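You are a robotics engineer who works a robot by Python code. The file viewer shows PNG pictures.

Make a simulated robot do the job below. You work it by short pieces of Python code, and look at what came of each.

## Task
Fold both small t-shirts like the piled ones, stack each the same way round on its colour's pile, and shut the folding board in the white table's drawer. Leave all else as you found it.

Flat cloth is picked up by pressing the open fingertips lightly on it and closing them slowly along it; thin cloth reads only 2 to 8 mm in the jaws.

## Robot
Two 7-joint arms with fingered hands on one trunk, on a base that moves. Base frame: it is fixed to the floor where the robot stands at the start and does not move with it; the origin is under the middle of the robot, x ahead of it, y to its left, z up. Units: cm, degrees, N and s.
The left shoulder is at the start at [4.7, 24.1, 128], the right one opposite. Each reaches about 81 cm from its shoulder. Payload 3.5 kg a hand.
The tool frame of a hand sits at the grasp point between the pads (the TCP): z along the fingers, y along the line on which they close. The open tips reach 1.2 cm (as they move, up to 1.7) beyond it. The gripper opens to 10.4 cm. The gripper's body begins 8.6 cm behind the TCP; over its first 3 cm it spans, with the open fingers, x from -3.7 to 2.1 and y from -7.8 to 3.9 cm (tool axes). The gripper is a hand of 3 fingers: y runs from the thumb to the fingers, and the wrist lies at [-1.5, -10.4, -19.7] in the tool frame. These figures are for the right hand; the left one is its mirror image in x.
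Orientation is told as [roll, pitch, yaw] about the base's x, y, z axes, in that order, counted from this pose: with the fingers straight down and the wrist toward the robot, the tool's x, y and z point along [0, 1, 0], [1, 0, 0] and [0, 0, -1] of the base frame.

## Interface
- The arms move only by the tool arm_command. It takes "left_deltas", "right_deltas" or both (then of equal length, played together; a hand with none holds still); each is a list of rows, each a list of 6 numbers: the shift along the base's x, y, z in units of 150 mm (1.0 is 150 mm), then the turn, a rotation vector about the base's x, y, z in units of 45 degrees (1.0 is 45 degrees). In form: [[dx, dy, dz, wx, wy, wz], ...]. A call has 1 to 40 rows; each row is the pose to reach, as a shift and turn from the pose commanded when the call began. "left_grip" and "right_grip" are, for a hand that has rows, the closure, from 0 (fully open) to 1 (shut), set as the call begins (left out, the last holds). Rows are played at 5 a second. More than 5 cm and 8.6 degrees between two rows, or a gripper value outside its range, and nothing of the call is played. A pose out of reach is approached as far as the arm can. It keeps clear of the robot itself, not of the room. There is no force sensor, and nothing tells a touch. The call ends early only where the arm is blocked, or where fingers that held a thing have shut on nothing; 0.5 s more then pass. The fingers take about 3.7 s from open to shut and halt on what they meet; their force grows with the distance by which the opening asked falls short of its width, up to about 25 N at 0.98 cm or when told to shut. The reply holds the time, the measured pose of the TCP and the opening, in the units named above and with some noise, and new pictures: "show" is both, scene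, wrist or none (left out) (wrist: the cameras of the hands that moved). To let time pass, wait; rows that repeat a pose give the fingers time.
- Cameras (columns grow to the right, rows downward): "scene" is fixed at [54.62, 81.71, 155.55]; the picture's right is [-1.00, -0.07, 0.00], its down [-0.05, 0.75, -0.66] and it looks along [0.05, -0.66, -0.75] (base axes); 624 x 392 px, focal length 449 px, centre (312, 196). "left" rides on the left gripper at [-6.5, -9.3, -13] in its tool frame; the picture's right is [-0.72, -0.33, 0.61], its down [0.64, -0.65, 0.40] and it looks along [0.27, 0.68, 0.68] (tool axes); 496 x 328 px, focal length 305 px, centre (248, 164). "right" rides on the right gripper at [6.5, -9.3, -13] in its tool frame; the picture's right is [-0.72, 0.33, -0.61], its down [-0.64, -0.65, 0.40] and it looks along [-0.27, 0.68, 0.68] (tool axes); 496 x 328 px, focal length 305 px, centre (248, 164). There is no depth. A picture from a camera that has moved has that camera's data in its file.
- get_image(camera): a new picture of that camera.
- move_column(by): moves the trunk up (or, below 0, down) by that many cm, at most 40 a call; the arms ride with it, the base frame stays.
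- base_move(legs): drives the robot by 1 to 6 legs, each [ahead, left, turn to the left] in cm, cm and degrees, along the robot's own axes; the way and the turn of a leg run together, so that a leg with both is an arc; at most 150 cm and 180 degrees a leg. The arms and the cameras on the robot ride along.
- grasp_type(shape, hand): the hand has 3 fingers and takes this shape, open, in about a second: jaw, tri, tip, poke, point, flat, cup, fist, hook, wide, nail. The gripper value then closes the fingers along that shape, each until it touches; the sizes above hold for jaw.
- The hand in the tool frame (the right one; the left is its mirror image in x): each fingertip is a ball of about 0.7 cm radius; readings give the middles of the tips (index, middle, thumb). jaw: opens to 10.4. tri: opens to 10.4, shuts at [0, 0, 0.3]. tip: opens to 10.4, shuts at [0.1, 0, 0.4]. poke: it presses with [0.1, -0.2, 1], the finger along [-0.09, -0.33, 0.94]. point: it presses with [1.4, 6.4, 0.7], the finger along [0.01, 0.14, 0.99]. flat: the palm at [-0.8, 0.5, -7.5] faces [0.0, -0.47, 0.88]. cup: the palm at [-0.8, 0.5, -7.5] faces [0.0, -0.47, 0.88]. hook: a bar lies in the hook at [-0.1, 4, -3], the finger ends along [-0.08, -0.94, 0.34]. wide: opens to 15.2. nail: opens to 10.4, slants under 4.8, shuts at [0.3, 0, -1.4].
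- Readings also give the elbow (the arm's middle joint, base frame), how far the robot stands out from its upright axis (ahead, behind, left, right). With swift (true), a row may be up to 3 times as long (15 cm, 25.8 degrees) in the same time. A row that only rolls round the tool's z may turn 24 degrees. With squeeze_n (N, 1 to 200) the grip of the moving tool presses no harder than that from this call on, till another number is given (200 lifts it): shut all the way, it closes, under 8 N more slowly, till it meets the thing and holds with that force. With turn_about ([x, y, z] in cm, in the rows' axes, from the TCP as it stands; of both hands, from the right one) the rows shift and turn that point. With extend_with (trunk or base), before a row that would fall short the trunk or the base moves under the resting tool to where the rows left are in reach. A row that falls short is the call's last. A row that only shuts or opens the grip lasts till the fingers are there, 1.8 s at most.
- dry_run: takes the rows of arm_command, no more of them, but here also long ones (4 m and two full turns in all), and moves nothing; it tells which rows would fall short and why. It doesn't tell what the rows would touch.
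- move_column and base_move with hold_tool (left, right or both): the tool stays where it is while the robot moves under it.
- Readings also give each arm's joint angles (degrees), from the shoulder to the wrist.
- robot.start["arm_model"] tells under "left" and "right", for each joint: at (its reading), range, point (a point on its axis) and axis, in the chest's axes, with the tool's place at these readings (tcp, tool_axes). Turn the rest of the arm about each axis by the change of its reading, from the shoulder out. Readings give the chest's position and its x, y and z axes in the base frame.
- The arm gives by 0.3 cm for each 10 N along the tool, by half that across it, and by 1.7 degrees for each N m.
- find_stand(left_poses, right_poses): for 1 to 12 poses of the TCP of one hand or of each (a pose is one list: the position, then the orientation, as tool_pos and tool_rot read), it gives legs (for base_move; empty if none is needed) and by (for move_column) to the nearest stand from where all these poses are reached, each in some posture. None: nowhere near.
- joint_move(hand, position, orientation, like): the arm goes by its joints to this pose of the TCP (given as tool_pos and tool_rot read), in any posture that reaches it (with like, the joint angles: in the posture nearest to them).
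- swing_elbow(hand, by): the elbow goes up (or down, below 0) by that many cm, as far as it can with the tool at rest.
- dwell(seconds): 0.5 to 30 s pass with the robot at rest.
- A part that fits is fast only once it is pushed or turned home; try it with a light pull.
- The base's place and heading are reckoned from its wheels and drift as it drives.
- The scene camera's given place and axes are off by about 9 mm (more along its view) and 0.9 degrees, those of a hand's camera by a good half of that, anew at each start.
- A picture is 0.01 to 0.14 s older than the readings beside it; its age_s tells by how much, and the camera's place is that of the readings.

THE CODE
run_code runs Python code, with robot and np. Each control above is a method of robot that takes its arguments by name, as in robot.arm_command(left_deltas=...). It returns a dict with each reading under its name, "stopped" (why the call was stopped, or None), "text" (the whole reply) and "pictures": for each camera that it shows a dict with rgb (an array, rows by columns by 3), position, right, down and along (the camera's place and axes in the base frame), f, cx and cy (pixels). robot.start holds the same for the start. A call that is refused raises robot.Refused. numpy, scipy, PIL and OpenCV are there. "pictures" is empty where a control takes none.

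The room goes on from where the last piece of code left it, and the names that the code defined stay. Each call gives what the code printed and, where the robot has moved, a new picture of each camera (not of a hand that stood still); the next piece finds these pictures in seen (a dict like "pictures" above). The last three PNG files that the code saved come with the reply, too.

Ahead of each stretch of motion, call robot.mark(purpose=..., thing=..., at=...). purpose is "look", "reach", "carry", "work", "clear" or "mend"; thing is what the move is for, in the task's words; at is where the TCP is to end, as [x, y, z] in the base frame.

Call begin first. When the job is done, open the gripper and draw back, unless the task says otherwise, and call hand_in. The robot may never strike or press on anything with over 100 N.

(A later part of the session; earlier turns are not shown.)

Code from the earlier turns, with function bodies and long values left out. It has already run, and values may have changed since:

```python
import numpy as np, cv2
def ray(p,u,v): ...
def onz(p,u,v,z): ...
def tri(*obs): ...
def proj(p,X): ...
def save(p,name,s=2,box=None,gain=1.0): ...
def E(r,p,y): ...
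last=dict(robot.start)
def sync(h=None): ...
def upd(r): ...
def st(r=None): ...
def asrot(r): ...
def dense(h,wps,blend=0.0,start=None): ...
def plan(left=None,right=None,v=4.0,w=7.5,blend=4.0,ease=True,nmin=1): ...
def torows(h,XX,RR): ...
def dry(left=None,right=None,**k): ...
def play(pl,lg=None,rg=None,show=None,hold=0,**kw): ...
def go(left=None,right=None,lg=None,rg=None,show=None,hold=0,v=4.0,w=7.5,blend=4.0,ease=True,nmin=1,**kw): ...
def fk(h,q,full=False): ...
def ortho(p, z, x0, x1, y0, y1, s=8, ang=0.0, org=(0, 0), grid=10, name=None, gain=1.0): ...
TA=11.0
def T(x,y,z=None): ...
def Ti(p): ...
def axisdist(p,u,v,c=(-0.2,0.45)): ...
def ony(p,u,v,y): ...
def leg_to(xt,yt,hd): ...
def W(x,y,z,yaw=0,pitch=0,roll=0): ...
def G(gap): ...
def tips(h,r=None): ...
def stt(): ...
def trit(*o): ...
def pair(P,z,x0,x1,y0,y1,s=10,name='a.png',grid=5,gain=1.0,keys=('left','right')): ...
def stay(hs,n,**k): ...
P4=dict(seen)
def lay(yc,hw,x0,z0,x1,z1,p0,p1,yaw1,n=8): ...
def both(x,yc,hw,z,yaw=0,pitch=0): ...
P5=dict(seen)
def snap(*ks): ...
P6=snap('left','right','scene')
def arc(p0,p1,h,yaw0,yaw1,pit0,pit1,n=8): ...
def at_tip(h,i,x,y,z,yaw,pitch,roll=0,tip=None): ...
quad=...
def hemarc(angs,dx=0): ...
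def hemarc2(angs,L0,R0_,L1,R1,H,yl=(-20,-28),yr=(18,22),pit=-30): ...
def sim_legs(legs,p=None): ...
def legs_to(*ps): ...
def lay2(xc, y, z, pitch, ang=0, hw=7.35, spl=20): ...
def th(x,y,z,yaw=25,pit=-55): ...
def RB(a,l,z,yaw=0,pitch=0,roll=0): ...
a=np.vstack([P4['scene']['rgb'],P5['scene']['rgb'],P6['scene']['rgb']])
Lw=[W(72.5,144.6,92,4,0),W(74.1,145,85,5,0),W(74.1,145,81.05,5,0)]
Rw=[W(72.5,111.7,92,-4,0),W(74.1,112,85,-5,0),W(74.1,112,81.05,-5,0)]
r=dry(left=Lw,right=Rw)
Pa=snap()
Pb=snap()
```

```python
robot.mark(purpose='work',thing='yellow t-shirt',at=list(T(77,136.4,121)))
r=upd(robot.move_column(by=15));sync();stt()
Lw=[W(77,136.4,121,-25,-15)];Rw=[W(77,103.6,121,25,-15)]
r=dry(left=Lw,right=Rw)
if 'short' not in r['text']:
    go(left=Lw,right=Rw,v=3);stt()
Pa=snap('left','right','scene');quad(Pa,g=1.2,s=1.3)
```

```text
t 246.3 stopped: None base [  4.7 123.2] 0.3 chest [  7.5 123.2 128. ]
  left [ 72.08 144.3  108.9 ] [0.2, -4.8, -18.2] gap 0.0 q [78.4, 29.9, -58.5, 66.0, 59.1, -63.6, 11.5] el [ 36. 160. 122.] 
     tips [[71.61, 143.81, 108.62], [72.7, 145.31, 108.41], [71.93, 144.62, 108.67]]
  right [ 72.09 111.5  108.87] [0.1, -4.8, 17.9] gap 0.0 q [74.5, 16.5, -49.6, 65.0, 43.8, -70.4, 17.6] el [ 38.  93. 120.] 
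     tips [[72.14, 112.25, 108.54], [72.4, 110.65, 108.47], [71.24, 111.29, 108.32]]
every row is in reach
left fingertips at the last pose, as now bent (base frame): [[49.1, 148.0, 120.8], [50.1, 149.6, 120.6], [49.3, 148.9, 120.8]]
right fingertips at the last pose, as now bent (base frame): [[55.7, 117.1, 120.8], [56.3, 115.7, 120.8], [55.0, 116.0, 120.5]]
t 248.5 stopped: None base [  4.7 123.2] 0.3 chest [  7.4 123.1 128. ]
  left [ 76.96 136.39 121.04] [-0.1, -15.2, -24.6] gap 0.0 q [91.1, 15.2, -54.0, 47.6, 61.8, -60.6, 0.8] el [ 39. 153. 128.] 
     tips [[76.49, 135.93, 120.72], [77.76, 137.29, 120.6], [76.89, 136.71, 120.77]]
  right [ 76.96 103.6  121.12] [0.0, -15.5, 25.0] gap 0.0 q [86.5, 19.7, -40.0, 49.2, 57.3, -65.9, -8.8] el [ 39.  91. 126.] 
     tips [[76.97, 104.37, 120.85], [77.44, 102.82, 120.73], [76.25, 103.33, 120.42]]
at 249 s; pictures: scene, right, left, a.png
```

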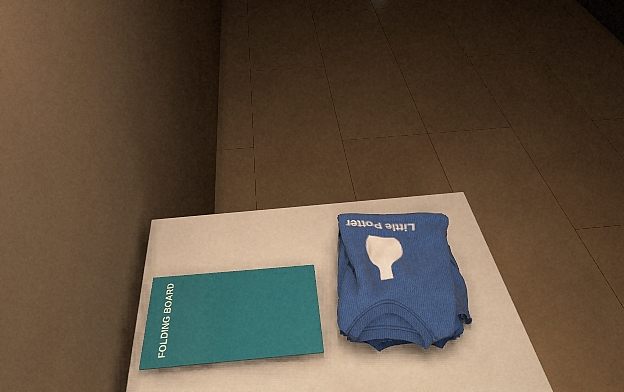

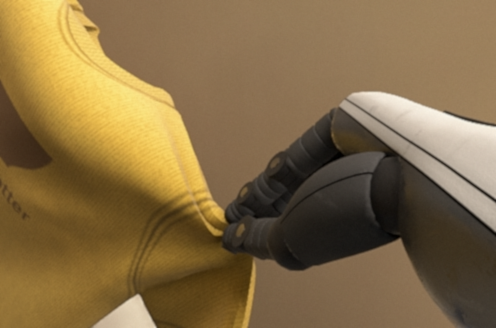

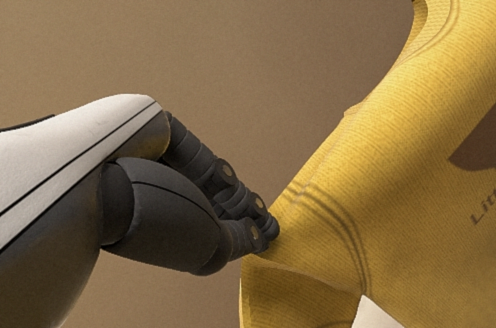

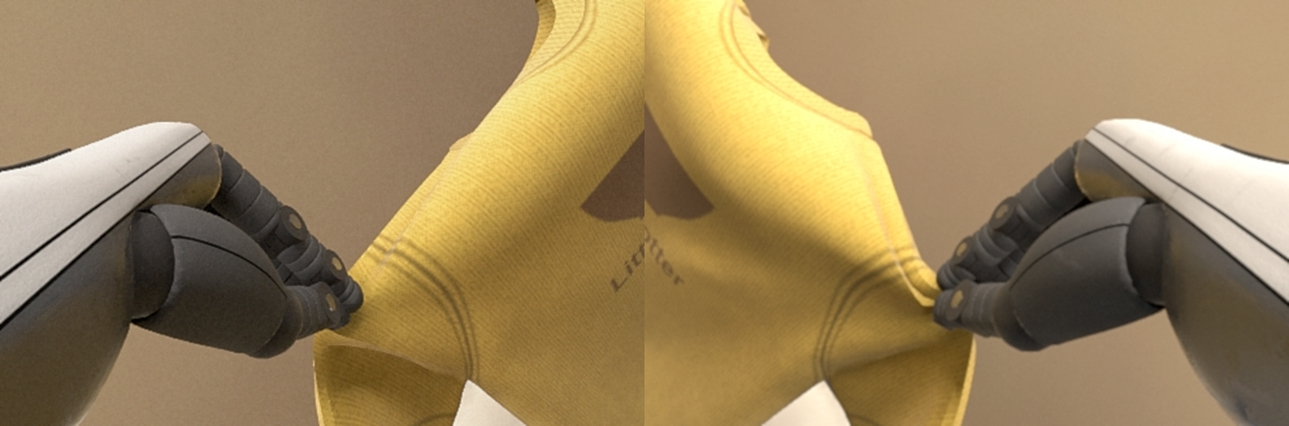

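```python
pts=[(79.5,118.6,-20,30),(69,110,-22,33),(58.5,101,-25,35),(48.5,92.2,-28,35)]
Lw,Rw=zip(*[both(x,119.5,16.4,z,yw,p) for x,z,p,yw in pts])
pts2=[(42,86.5,-30,30),(38.7,82.4,-30,25)]
L2,R2=zip(*[both(x,119.5,16.4,z,yw,p) for x,z,p,yw in pts2])
r=dry(left=list(Lw+L2),right=list(Rw+R2))
if 'short' not in r['text']:
    robot.mark(purpose='work',thing='yellow t-shirt',at=list(L2[-1][0]))
    go(left=list(Lw+L2),right=list(Rw+R2),v=2.6,blend=3);stt()
    Pa=snap();quad(Pa,g=1.2,s=1.3)
```

```text
every row is in reach
left fingertips at the last pose, as now bent (base frame): [[11.7, 140.2, 82.2], [12.7, 141.8, 82.1], [11.9, 141.1, 82.2]]
right fingertips at the last pose, as now bent (base frame): [[18.2, 109.3, 82.4], [18.9, 108.0, 82.2], [17.7, 108.3, 81.7]]
t 256.1 stopped: None base [  4.7 123.2] 0.3 chest [  7.4 123.1 128.1]
  left [ 38.58 135.94  82.45] [-0.2, -30.2, -25.0] gap 0.0 q [-21.7, 27.2, -26.3, 115.0, -22.6, -14.7, 35.5] el [ -1. 160. 102.] 
     tips [[38.1, 135.48, 82.14], [39.62, 136.78, 82.16], [38.66, 136.22, 82.32]]
  right [ 38.64 103.08  82.49] [-0.3, -30.1, 25.1] gap 0.0 q [-28.0, 32.0, -13.6, 114.4, 18.5, -7.0, 0.0] el [ -2.  84. 104.] 
     tips [[38.7, 103.87, 82.31], [39.21, 102.34, 82.15], [38.14, 102.83, 81.64]]
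at 256 s; pictures: scene, right, left, a.png
```

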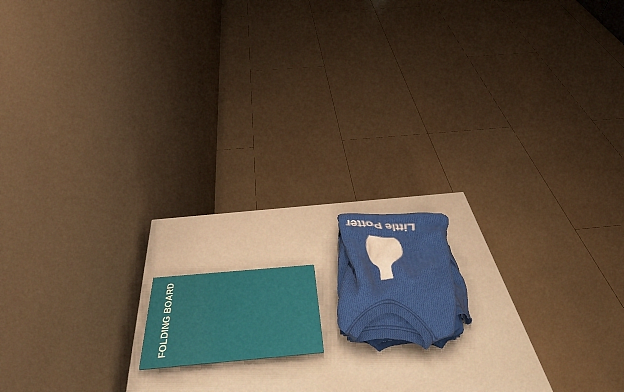

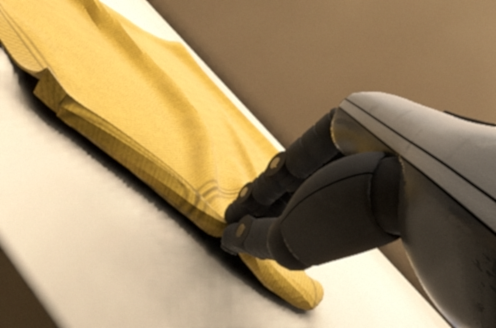

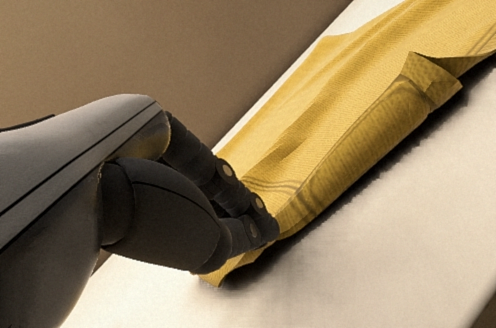

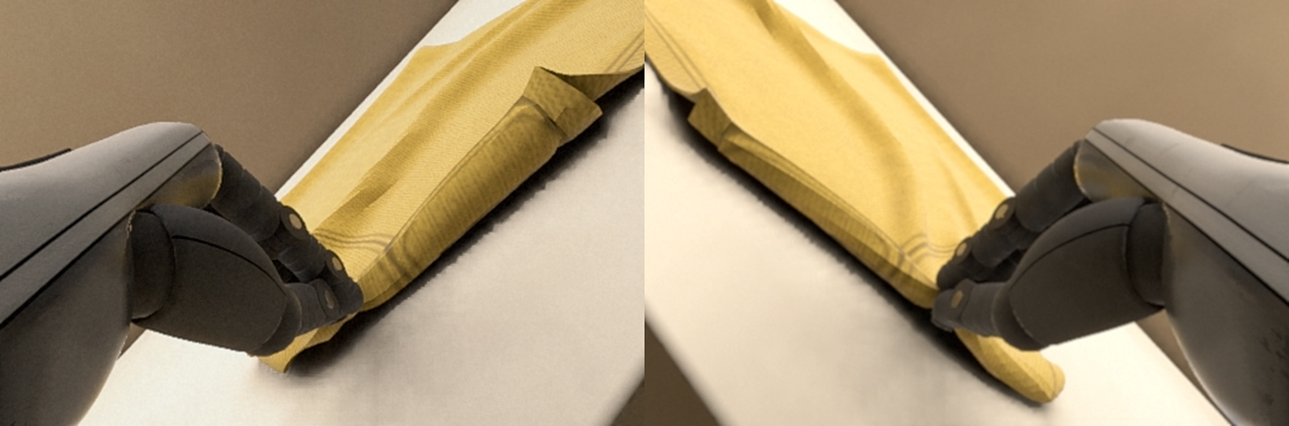

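```python
pair(Pa,81,25,90,90,150,9,'a.png')
```

```text
at 256 s; pictures: a.png
```

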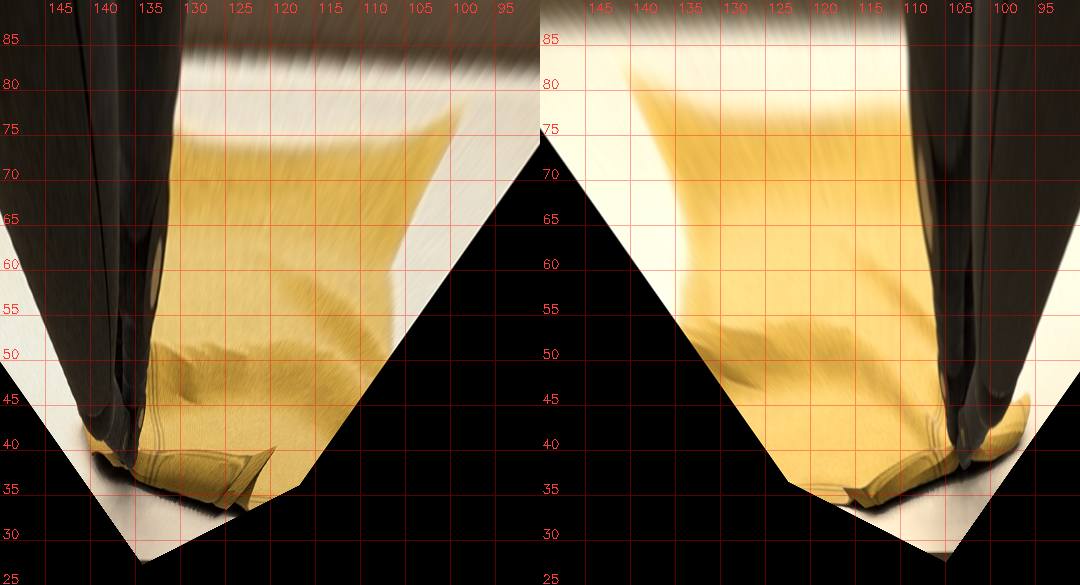

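```python
assert last['left_finger_gap']<1 and abs(Ti(last['left_tool_pos'])[0]-38.6)<0.5
a=both(35.3,119.5,17,82.7,22,-26);b=both(36,119.5,17,89,15,-4);c=both(48,119.5,17,108,3,20)
r=dry(left=[a[0],b[0],c[0]],right=[a[1],b[1],c[1]])
if 'short' not in r['text']:
    robot.mark(purpose='clear',thing='yellow t-shirt',at=list(c[0][0]))
    stay(['left','right'],1,lg=G(3.4),rg=G(3.4))
    go(left=[a[0],b[0],c[0]],right=[a[1],b[1],c[1]],v=[1.6,3,4.5,4.5],blend=2);stt()
    P41=snap();pair(P41,80.5,25,85,88,152,9,'a.png')
```

```text
every row is in reach
left fingertips at the last pose, as now bent (base frame): [[20.6, 142.4, 108.0], [20.9, 144.3, 107.5], [20.8, 143.4, 108.0]]
right fingertips at the last pose, as now bent (base frame): [[27.5, 110.4, 107.7], [27.6, 108.9, 107.8], [26.5, 109.5, 108.1]]
t 261.2 stopped: None base [  4.7 123.2] 0.3 chest [  7.4 123.1 128.1]
  left [ 47.9  136.49 108.18] [0.0, 20.0, -2.9] gap 3.16 q [64.9, 28.1, -48.7, 112.9, 56.0, -114.7, 58.7] el [ 34. 160. 116.] 
     tips [[50.04, 135.77, 106.98], [50.08, 137.4, 106.97], [45.5, 136.66, 108.76]]
  right [ 47.89 102.51 108.14] [0.1, 19.8, 3.3] gap 3.44 q [57.3, 37.7, -37.2, 116.5, 56.9, -115.0, 48.5] el [ 31.  82. 115.] 
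     tips [[50.04, 103.28, 106.88], [50.17, 101.56, 106.9], [45.47, 102.43, 108.69]]
at 261 s; pictures: scene, right, left, a.png
```

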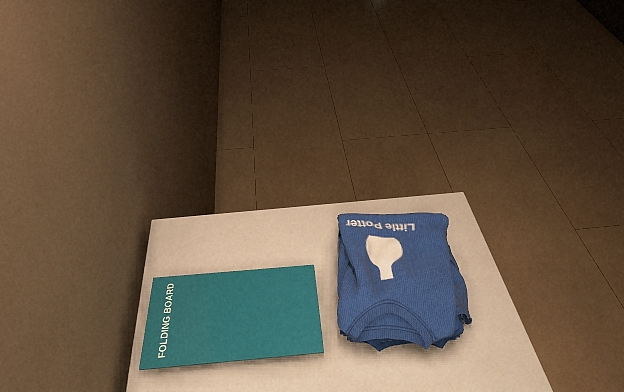

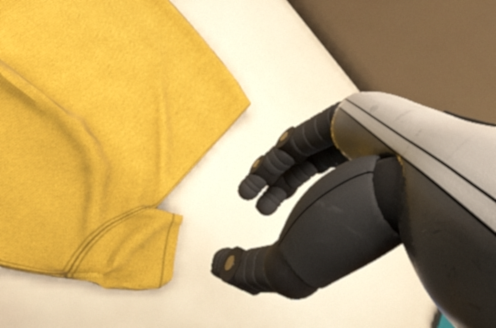

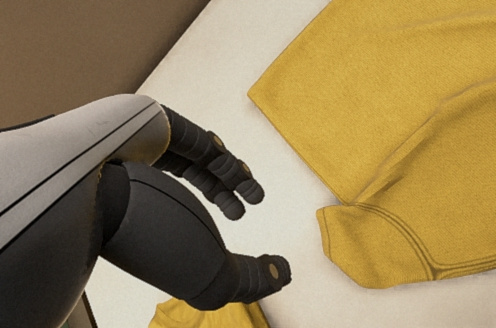

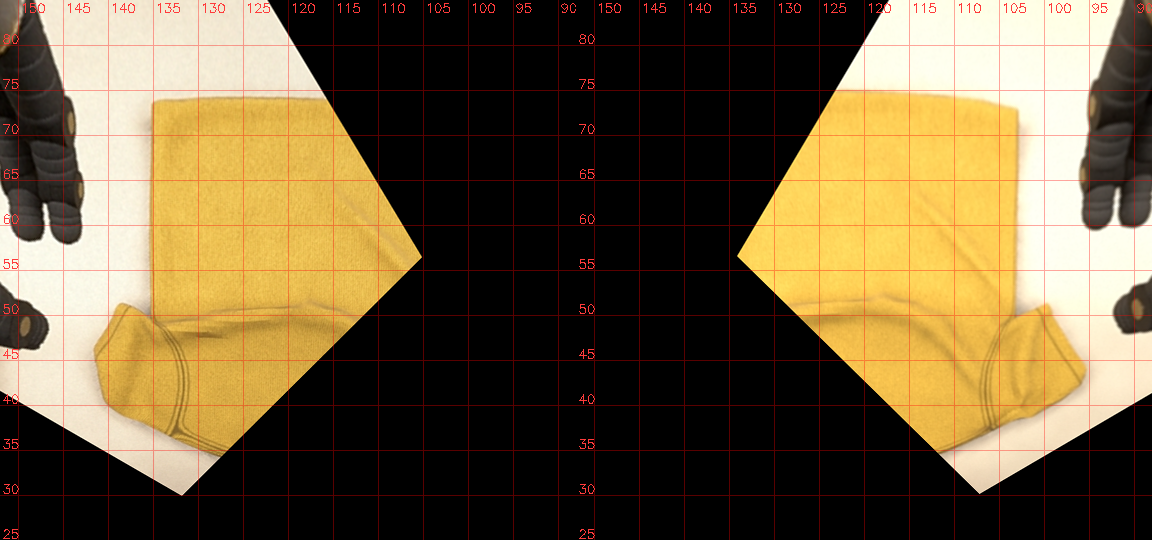

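```python
assert abs(last['robot x, y, heading'][2]-TA)<2
robot.mark(purpose='reach',thing='yellow t-shirt',at=list(T(70.3,103.6,81.2)))
r=upd(robot.base_move(legs=legs_to((4.7,119.8,-20))));sync();stt()
Lw=[W(68,106.6,105,-60,0)];Rw=[W(43,97.5,105,85,0)]
r=dry(left=Lw,right=Rw)
if 'short' not in r['text']:
    go(left=Lw,right=Rw,v=4.6,w=8.3,lg=G(3.2),rg=G(3.4))
    Pa=snap()
    r=upd(robot.move_column(by=-15));sync();stt()
    P42=snap();pair(P42,80.5,25,85,88,140,10,'a.png');pair(Pa,80.5,25,85,88,152,9,'b.png')
```

```text
t 262.9 stopped: None base [  4.3 119.8] -19.6 chest [  7.2 118.9 128.1]
  left [ 49.83 117.58 108.16] [0.0, 19.9, -22.9] gap 3.16 q [64.8, 28.2, -48.6, 113.0, 55.9, -114.7, 58.6] el [ 45. 144. 116.] 
     tips [[51.6, 116.17, 106.97], [52.19, 117.69, 106.95], [47.63, 118.57, 108.73]]
  right [ 38.22  85.64 108.11] [0.1, 19.7, -16.6] gap 3.44 q [57.2, 37.7, -37.2, 116.5, 56.8, -115.0, 48.5] el [ 15.  72. 115.] 
     tips [[40.51, 85.64, 106.86], [40.05, 83.97, 106.88], [35.92, 86.39, 108.66]]
every row is in reach
left fingertips at the last pose, as now bent (base frame): [[47.5, 115.4, 104.6], [48.8, 116.5, 104.6], [44.8, 119.5, 104.7]]
right fingertips at the last pose, as now bent (base frame): [[22.8, 106.3, 104.6], [24.4, 106.6, 104.6], [23.9, 101.5, 104.7]]
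t 268.8 stopped: None base [  4.2 119.9] -19.7 chest [ 11.2 117.5 113.1]
  left [ 67.98 106.6   90.15] [0.1, -0.1, -59.9] gap 3.08 q [69.3, 15.6, -38.7, 77.8, 48.2, -79.9, -3.4] el [ 48. 137.  99.] 
     tips [[68.6, 104.35, 89.72], [70.07, 105.02, 89.75], [66.77, 108.65, 89.83]]
  right [42.96 97.49 90.1 ] [0.0, -0.1, 85.0] gap 3.44 q [62.2, 28.8, -43.2, 106.4, 87.7, -93.4, -41.2] el [22. 74. 97.] 
     tips [[42.53, 100.03, 89.66], [44.26, 99.9, 89.69], [42.69, 95.05, 89.8]]
at 269 s; pictures: scene, right, left, a.png, b.png
```

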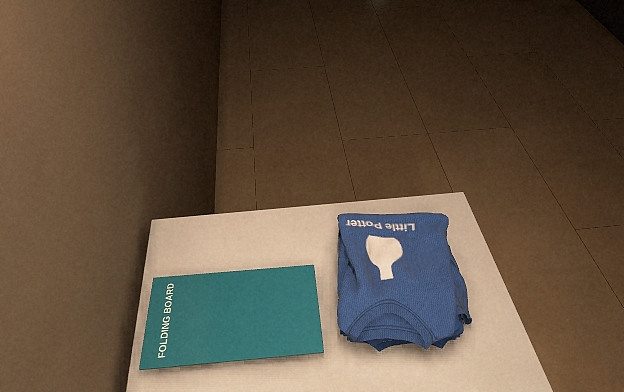

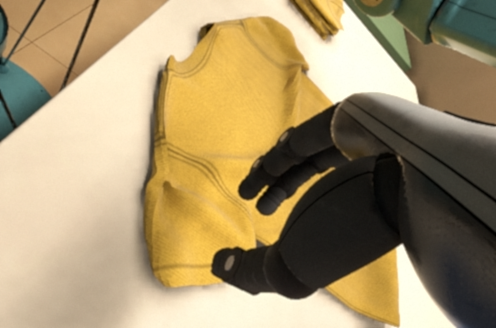

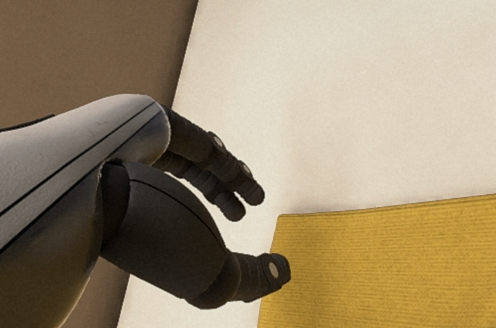

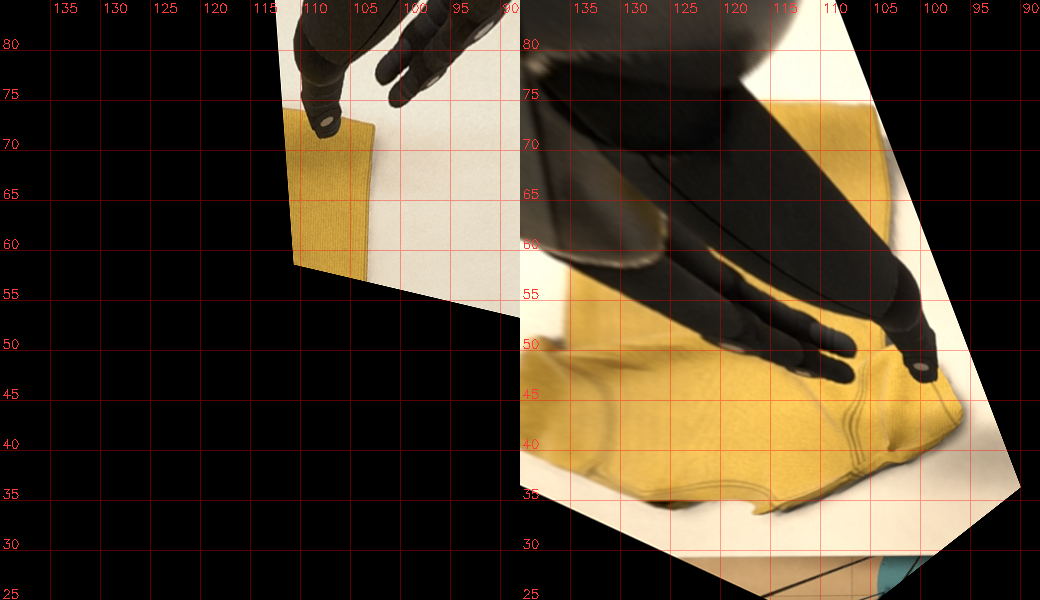

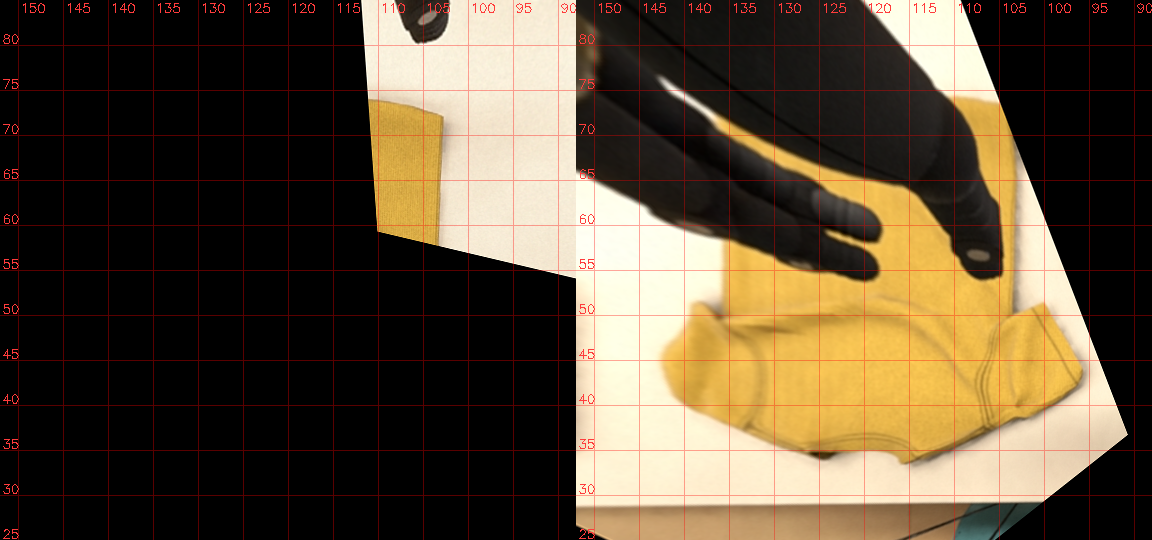

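```python
Lw=[W(70.0,103.9,85,-75,0),W(70.0,103.8,81.05,-75,0)];Rw=[W(43.5,97.0,85,88,-2),W(43.5,97.0,81.05,88,-2)]
r=dry(left=Lw,right=Rw)
if 'short' not in r['text']:
    robot.mark(purpose='reach',thing='yellow t-shirt',at=list(Lw[-1][0]))
    go(left=Lw,right=Rw,v=[3,3,1.3],blend=2.5);stt()
    Pa=snap()
    go(left=[W(69.8,104.6,81.05,-75,0)],right=[W(43.5,97.9,81.05,88,-2)],lg=1,rg=1,nmin=6,ease=False,hold=3);stt()
    Pb=snap();quad(Pa,Pb,g=1.1,s=1.3)
```

```text
every row is in reach
left fingertips at the last pose, as now bent (base frame): [[49.4, 112.9, 80.5], [51.0, 113.6, 80.5], [47.9, 117.4, 80.6]]
right fingertips at the last pose, as now bent (base frame): [[23.3, 105.9, 80.7], [24.9, 106.2, 80.7], [24.6, 101.1, 80.6]]
t 270.6 stopped: None base [  4.3 119.8] -19.7 chest [ 11.1 117.5 113.1]
  left [ 70.03 103.73  81.35] [0.1, 0.1, -75.0] gap 3.16 q [71.0, 6.8, -39.6, 48.4, 57.2, -66.8, -34.7] el [ 47. 132. 100.] 
     tips [[70.04, 101.41, 80.92], [71.64, 101.67, 80.94], [69.5, 106.17, 81.02]]
  right [43.55 96.98 81.29] [-0.1, -1.7, 87.8] gap 3.52 q [53.9, 28.8, -46.2, 98.3, 83.5, -86.8, -56.2] el [20. 75. 94.] 
     tips [[42.99, 99.51, 80.92], [44.71, 99.4, 80.99], [43.39, 94.54, 80.92]]
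t 272.8 stopped: None base [  4.3 119.8] -19.7 chest [ 11.1 117.5 113.1]
  left [ 69.83 104.56  81.3 ] [0.0, 0.1, -75.0] gap 0.0 q [69.6, 8.5, -39.4, 51.8, 57.2, -67.7, -33.7] el [ 47. 133.  99.] 
     tips [[69.31, 104.49, 80.99], [70.84, 104.43, 80.92], [69.47, 105.92, 81.02]]
  right [43.6  98.02 81.33] [-0.2, -2.0, 87.8] gap 0.0 q [53.9, 27.7, -46.7, 98.8, 82.7, -86.4, -55.1] el [20. 76. 94.] 
     tips [[43.01, 98.31, 81.0], [44.83, 97.85, 81.05], [43.62, 97.18, 80.94]]
at 273 s; pictures: scene, right, left, a.png
```

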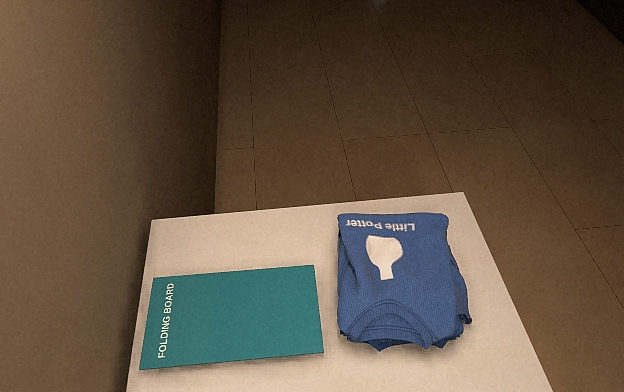

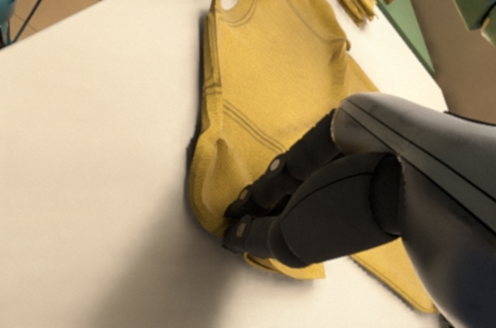

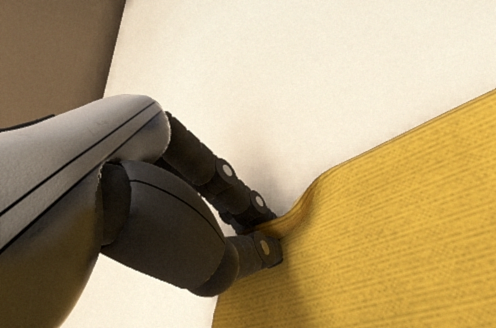

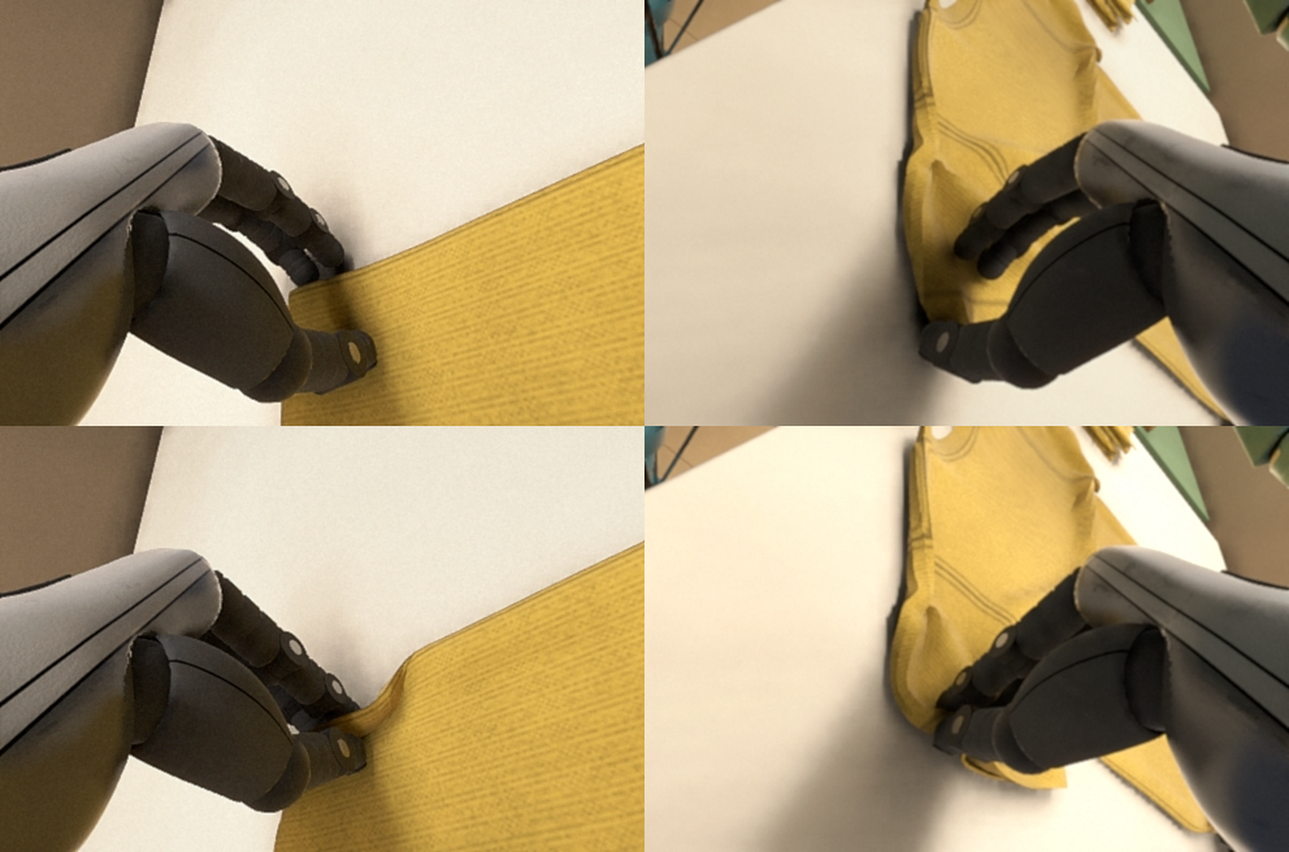

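```python
Lw=arc((69.8,104.6,81.2),(72.4,114.7,82.8),4.2,-75,-85,0,-25);Rw=arc((43.5,97.9,81.2),(43.0,121.6,83.5),8.6,88,88,-2,25)
r=dry(left=Lw,right=Rw)
if 'short' not in r['text']:
    robot.mark(purpose='work',thing='yellow t-shirt',at=list(Rw[-1][0]))
    go(left=Lw,right=Rw,v=2.3,blend=1);stt()
    Pa=snap();quad(Pa,g=1.1,s=1.3);pair(Pa,81,25,85,95,145,10,'b.png')
```

```text
every row is in reach
left fingertips at the last pose, as now bent (base frame): [[48.7, 126.1, 82.3], [50.0, 126.2, 82.3], [48.9, 127.5, 81.8]]
right fingertips at the last pose, as now bent (base frame): [[18.4, 127.6, 82.9], [20.3, 127.5, 83.2], [19.2, 126.7, 83.4]]
t 276.7 stopped: None base [  4.3 119.8] -19.7 chest [ 11.3 117.4 113. ]
  left [ 72.41 114.73  82.72] [-0.2, -24.7, -85.1] gap 0.0 q [58.4, 21.8, -19.6, 54.2, 85.9, -70.7, -70.2] el [ 46. 142.  95.] 
     tips [[71.84, 114.73, 82.37], [73.14, 114.38, 82.43], [72.31, 115.89, 81.88]]
  right [ 43.06 121.63  83.41] [0.0, 25.0, 87.9] gap 0.0 q [87.6, -14.0, -90.1, 80.6, 79.1, -79.3, -13.3] el [ 35.  94. 106.] 
     tips [[42.45, 121.73, 83.0], [44.24, 121.3, 83.23], [43.04, 120.71, 83.41]]
at 277 s; pictures: scene, right, left, a.png, b.png
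```

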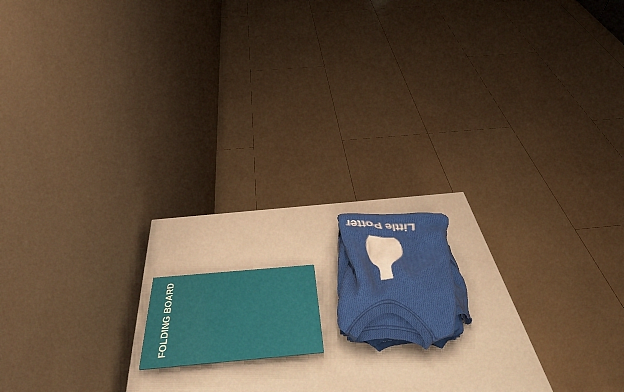

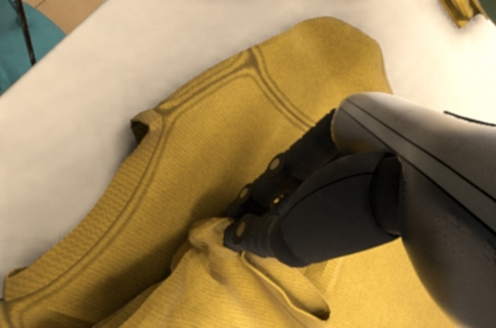

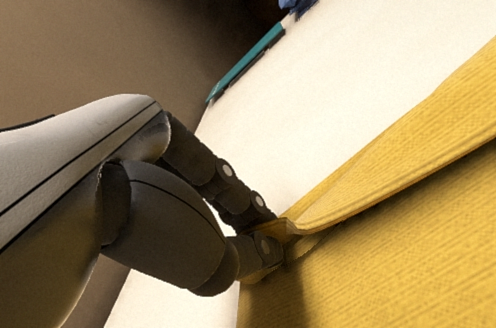

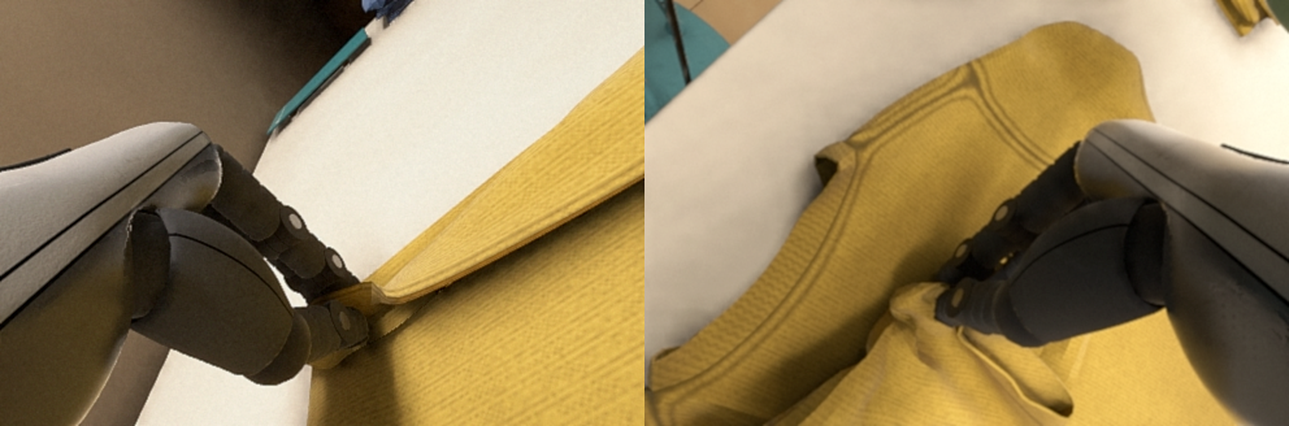

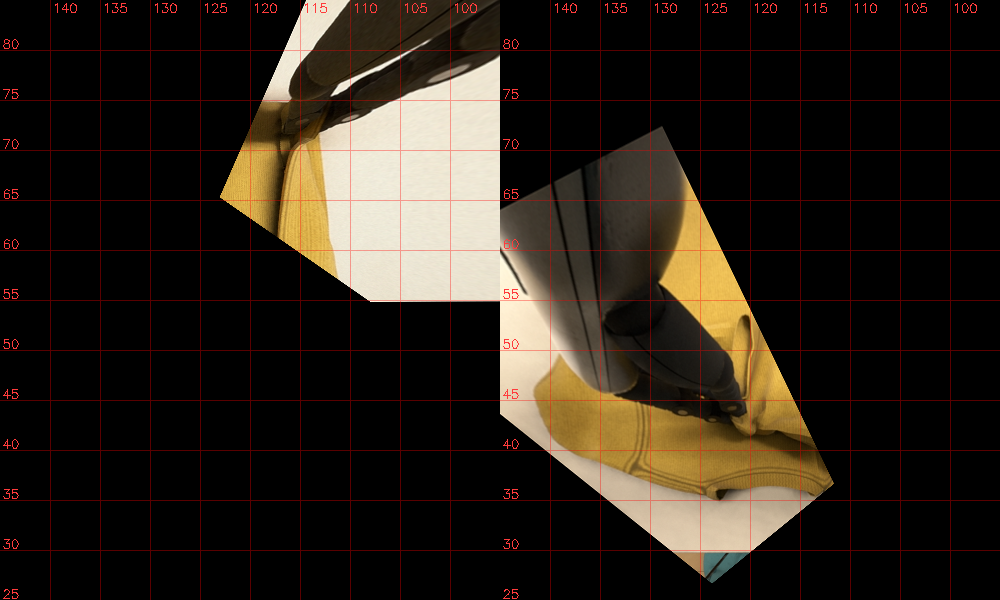

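```python
Lw=[W(72.4,118.6,83.3,-85,-22),W(70,121,90,-80,-10),W(64,122,100,-62,5)];Rw=[W(43,125.4,83.9,88,22),W(43,124,90.5,85,15),W(44,108,100,68,10)]
r=dry(left=Lw,right=Rw)
if 'short' not in r['text']:
    robot.mark(purpose='clear',thing='yellow t-shirt',at=list(Rw[-1][0]))
    stay(['left','right'],1,lg=G(3.3),rg=G(3.3))
    go(left=Lw,right=Rw,v=[1.5,3,4,4],blend=2);stt()
    P43=snap();pair(P43,81,25,85,98,150,11,'a.png')
```

```text
every row is in reach
left fingertips at the last pose, as now bent (base frame): [[39.0, 131.7, 99.5], [40.2, 132.3, 99.3], [38.7, 133.1, 99.6]]
right fingertips at the last pose, as now bent (base frame): [[22.1, 114.8, 99.5], [23.8, 114.0, 99.7], [22.5, 113.6, 99.7]]
t 280.6 stopped: None base [  4.3 119.8] -19.7 chest [ 11.2 117.5 113.1]
  left [ 63.99 122.01  99.88] [0.0, 5.1, -61.9] gap 3.44 q [72.1, 37.4, -30.0, 99.7, 68.5, -99.8, -0.6] el [ 49. 148. 103.] 
     tips [[64.73, 119.72, 99.26], [66.06, 120.45, 99.38], [62.78, 124.21, 99.82]]
  right [ 44.06 108.01  99.97] [0.2, 10.0, 68.0] gap 3.32 q [103.5, 19.8, -76.3, 106.1, 96.5, -76.3, -0.4] el [ 30.  77. 114.] 
     tips [[44.34, 110.31, 99.16], [45.85, 109.63, 99.22], [43.05, 105.65, 100.04]]
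at 281 s; pictures: scene, right, left, a.png
```

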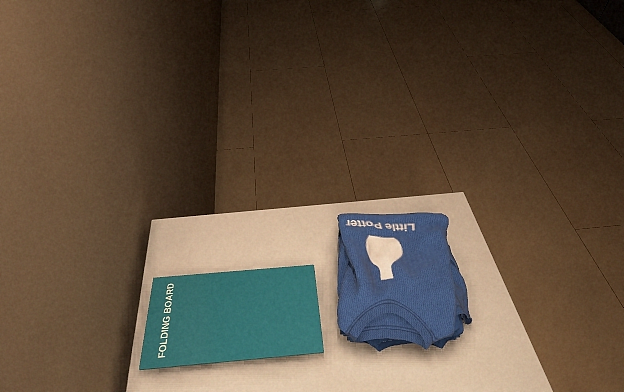

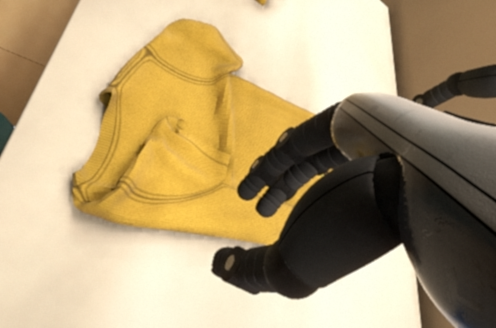

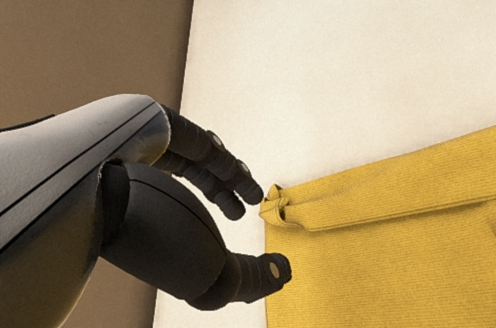

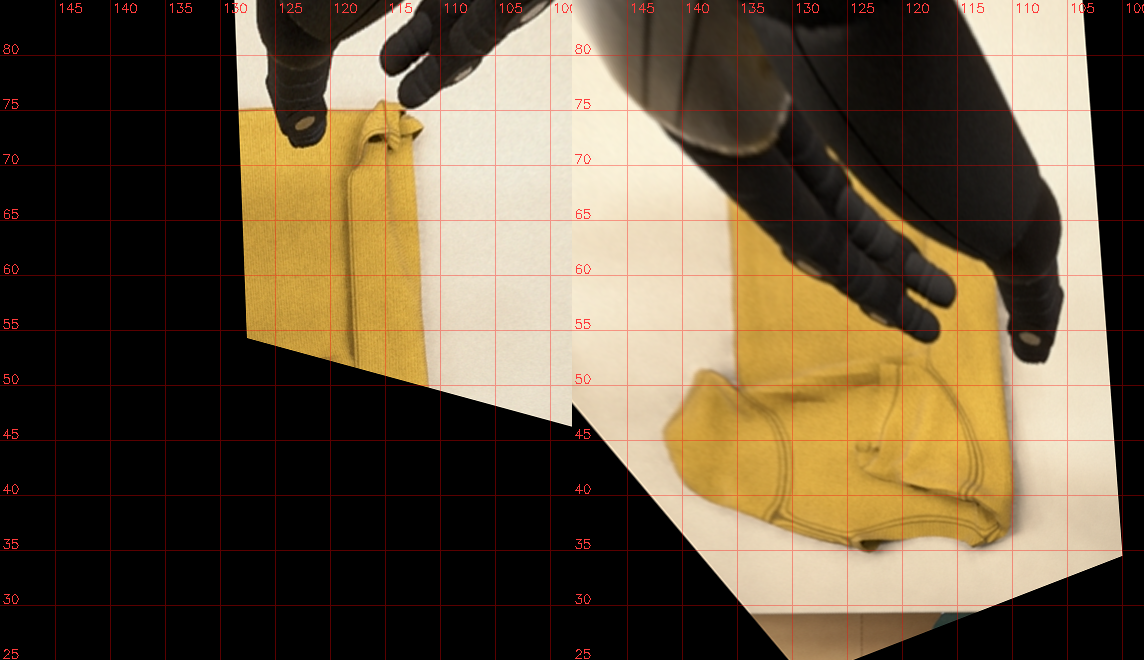

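```python
save(P43['left'],'a.png',7,box=(240,160,380,260));save(P43['right'],'b.png',4,box=(50,0,330,260))
```

```text
at 281 s; pictures: a.png, b.png
```

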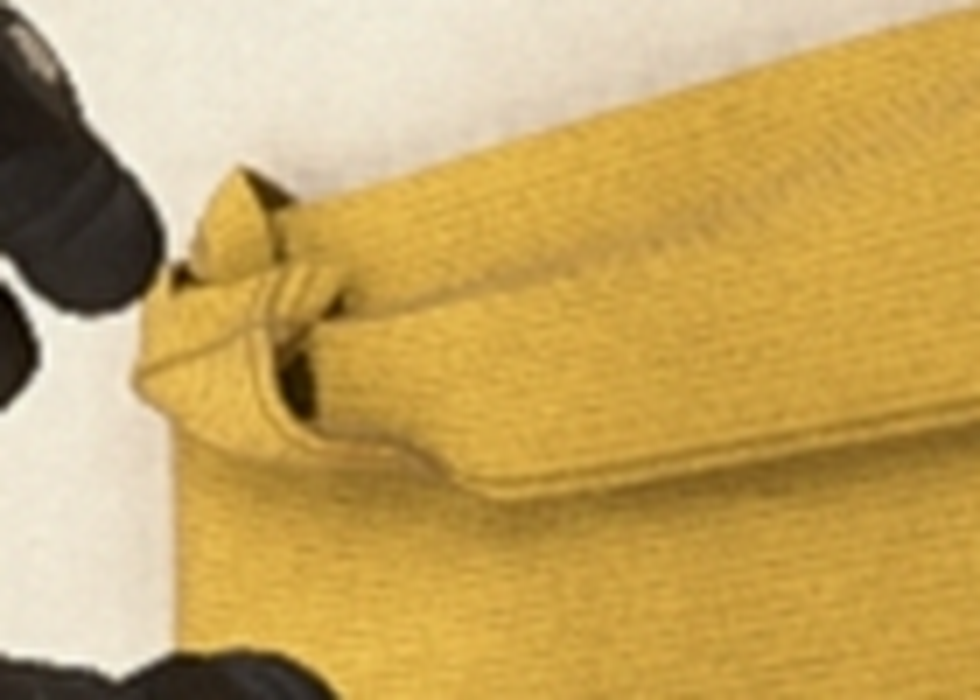

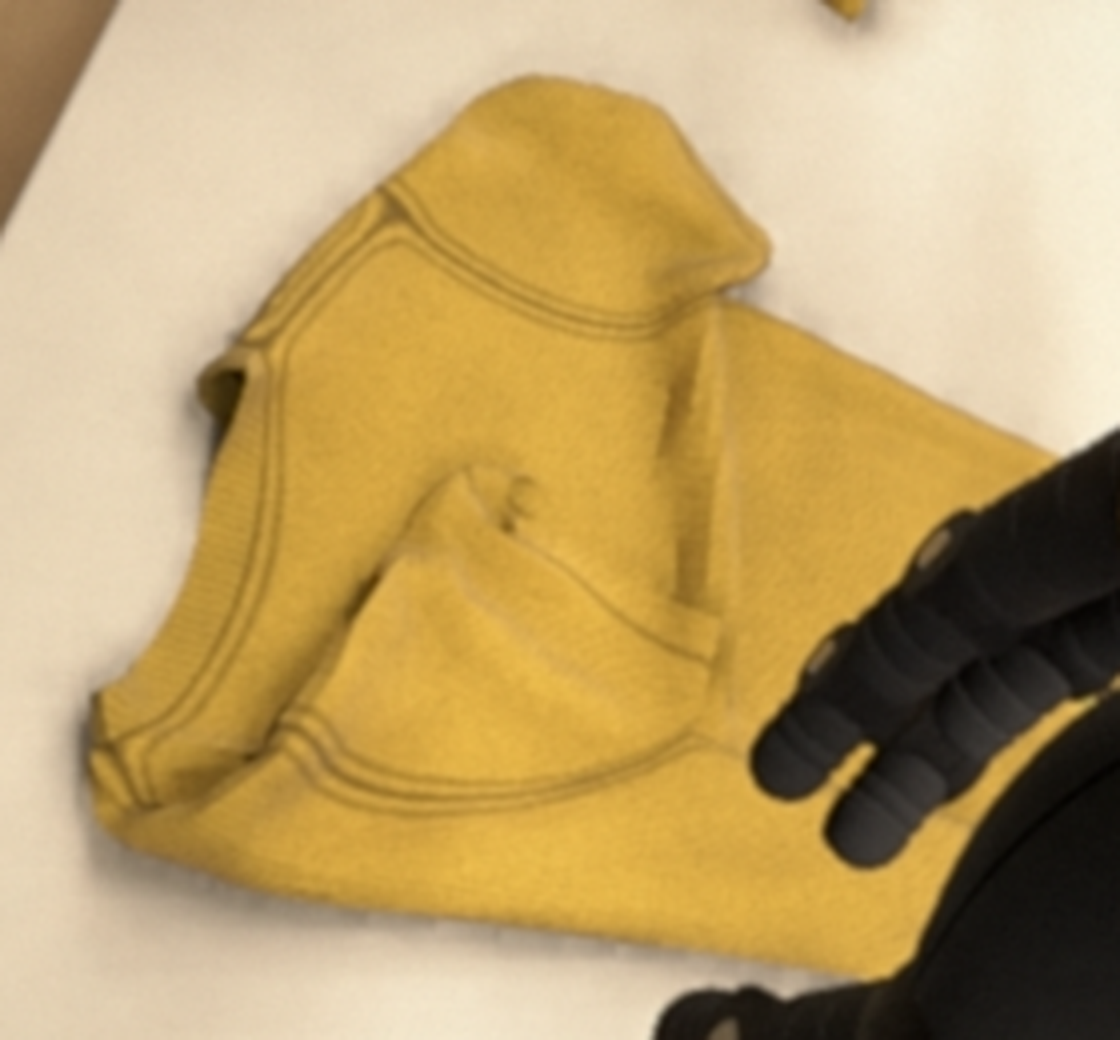

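```python
robot.mark(purpose='reach',thing='yellow t-shirt',at=list(T(71,135.2,81.2)))
r=upd(robot.base_move(legs=[[0,0,40]]));sync();stt()
P44=snap()
Lw=[W(44,141,90.5,-85,0)];Rw=[W(69,132.5,90,65,0)]
r=dry(left=Lw,right=Rw)
if 'short' not in r['text']:
    go(left=Lw,right=Rw,v=4.6,w=8.3,lg=G(3.7),rg=G(3.1));stt()
    P45=snap();pair(P45,80.7,25,85,100,150,11,'a.png')
quad(P44,g=1.0,s=1.3,name='b.png')
```

```text
t 282.7 stopped: None base [  4.8 120. ] 20.0 chest [ 11.2 122.3 113.1]
  left [ 48.94 159.42  99.81] [-0.2, 5.0, -22.4] gap 3.44 q [72.0, 37.4, -29.9, 99.6, 68.6, -99.7, -0.7] el [ 21. 169. 103.] 
     tips [[50.97, 158.12, 99.19], [51.53, 159.53, 99.31], [46.61, 160.35, 99.75]]
  right [ 42.5  135.94  99.92] [0.2, 10.2, 107.7] gap 3.32 q [103.5, 19.7, -76.4, 106.0, 96.5, -76.4, -0.4] el [ 51. 103. 114.] 
     tips [[41.24, 137.89, 99.1], [42.85, 138.33, 99.16], [43.23, 133.48, 100.0]]
every row is in reach
left fingertips at the last pose, as now bent (base frame): [[16.5, 144.3, 90.1], [18.1, 144.8, 90.2], [15.7, 149.1, 90.2]]
right fingertips at the last pose, as now bent (base frame): [[42.5, 145.7, 89.6], [44.1, 145.2, 89.6], [41.8, 140.8, 89.7]]
t 285.3 stopped: None base [  4.8 120. ] 20.0 chest [ 11.2 122.2 113.1]
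  left [ 43.98 141.    90.52] [0.3, 0.2, -84.9] gap 3.76 q [61.7, 23.4, -40.8, 104.4, 83.9, -96.9, -40.7] el [ 23. 163.  96.] 
     tips [[43.58, 138.35, 90.15], [45.37, 138.49, 90.2], [43.73, 143.59, 90.3]]
  right [ 69.   132.49  89.97] [0.0, 0.0, 65.1] gap 3.16 q [90.6, 28.2, -77.6, 73.5, 79.7, -57.3, -1.4] el [ 51.  99. 108.] 
     tips [[69.32, 134.71, 89.6], [70.89, 133.99, 89.55], [67.98, 130.28, 89.69]]
at 285 s; pictures: scene, right, left, a.png, b.png
```

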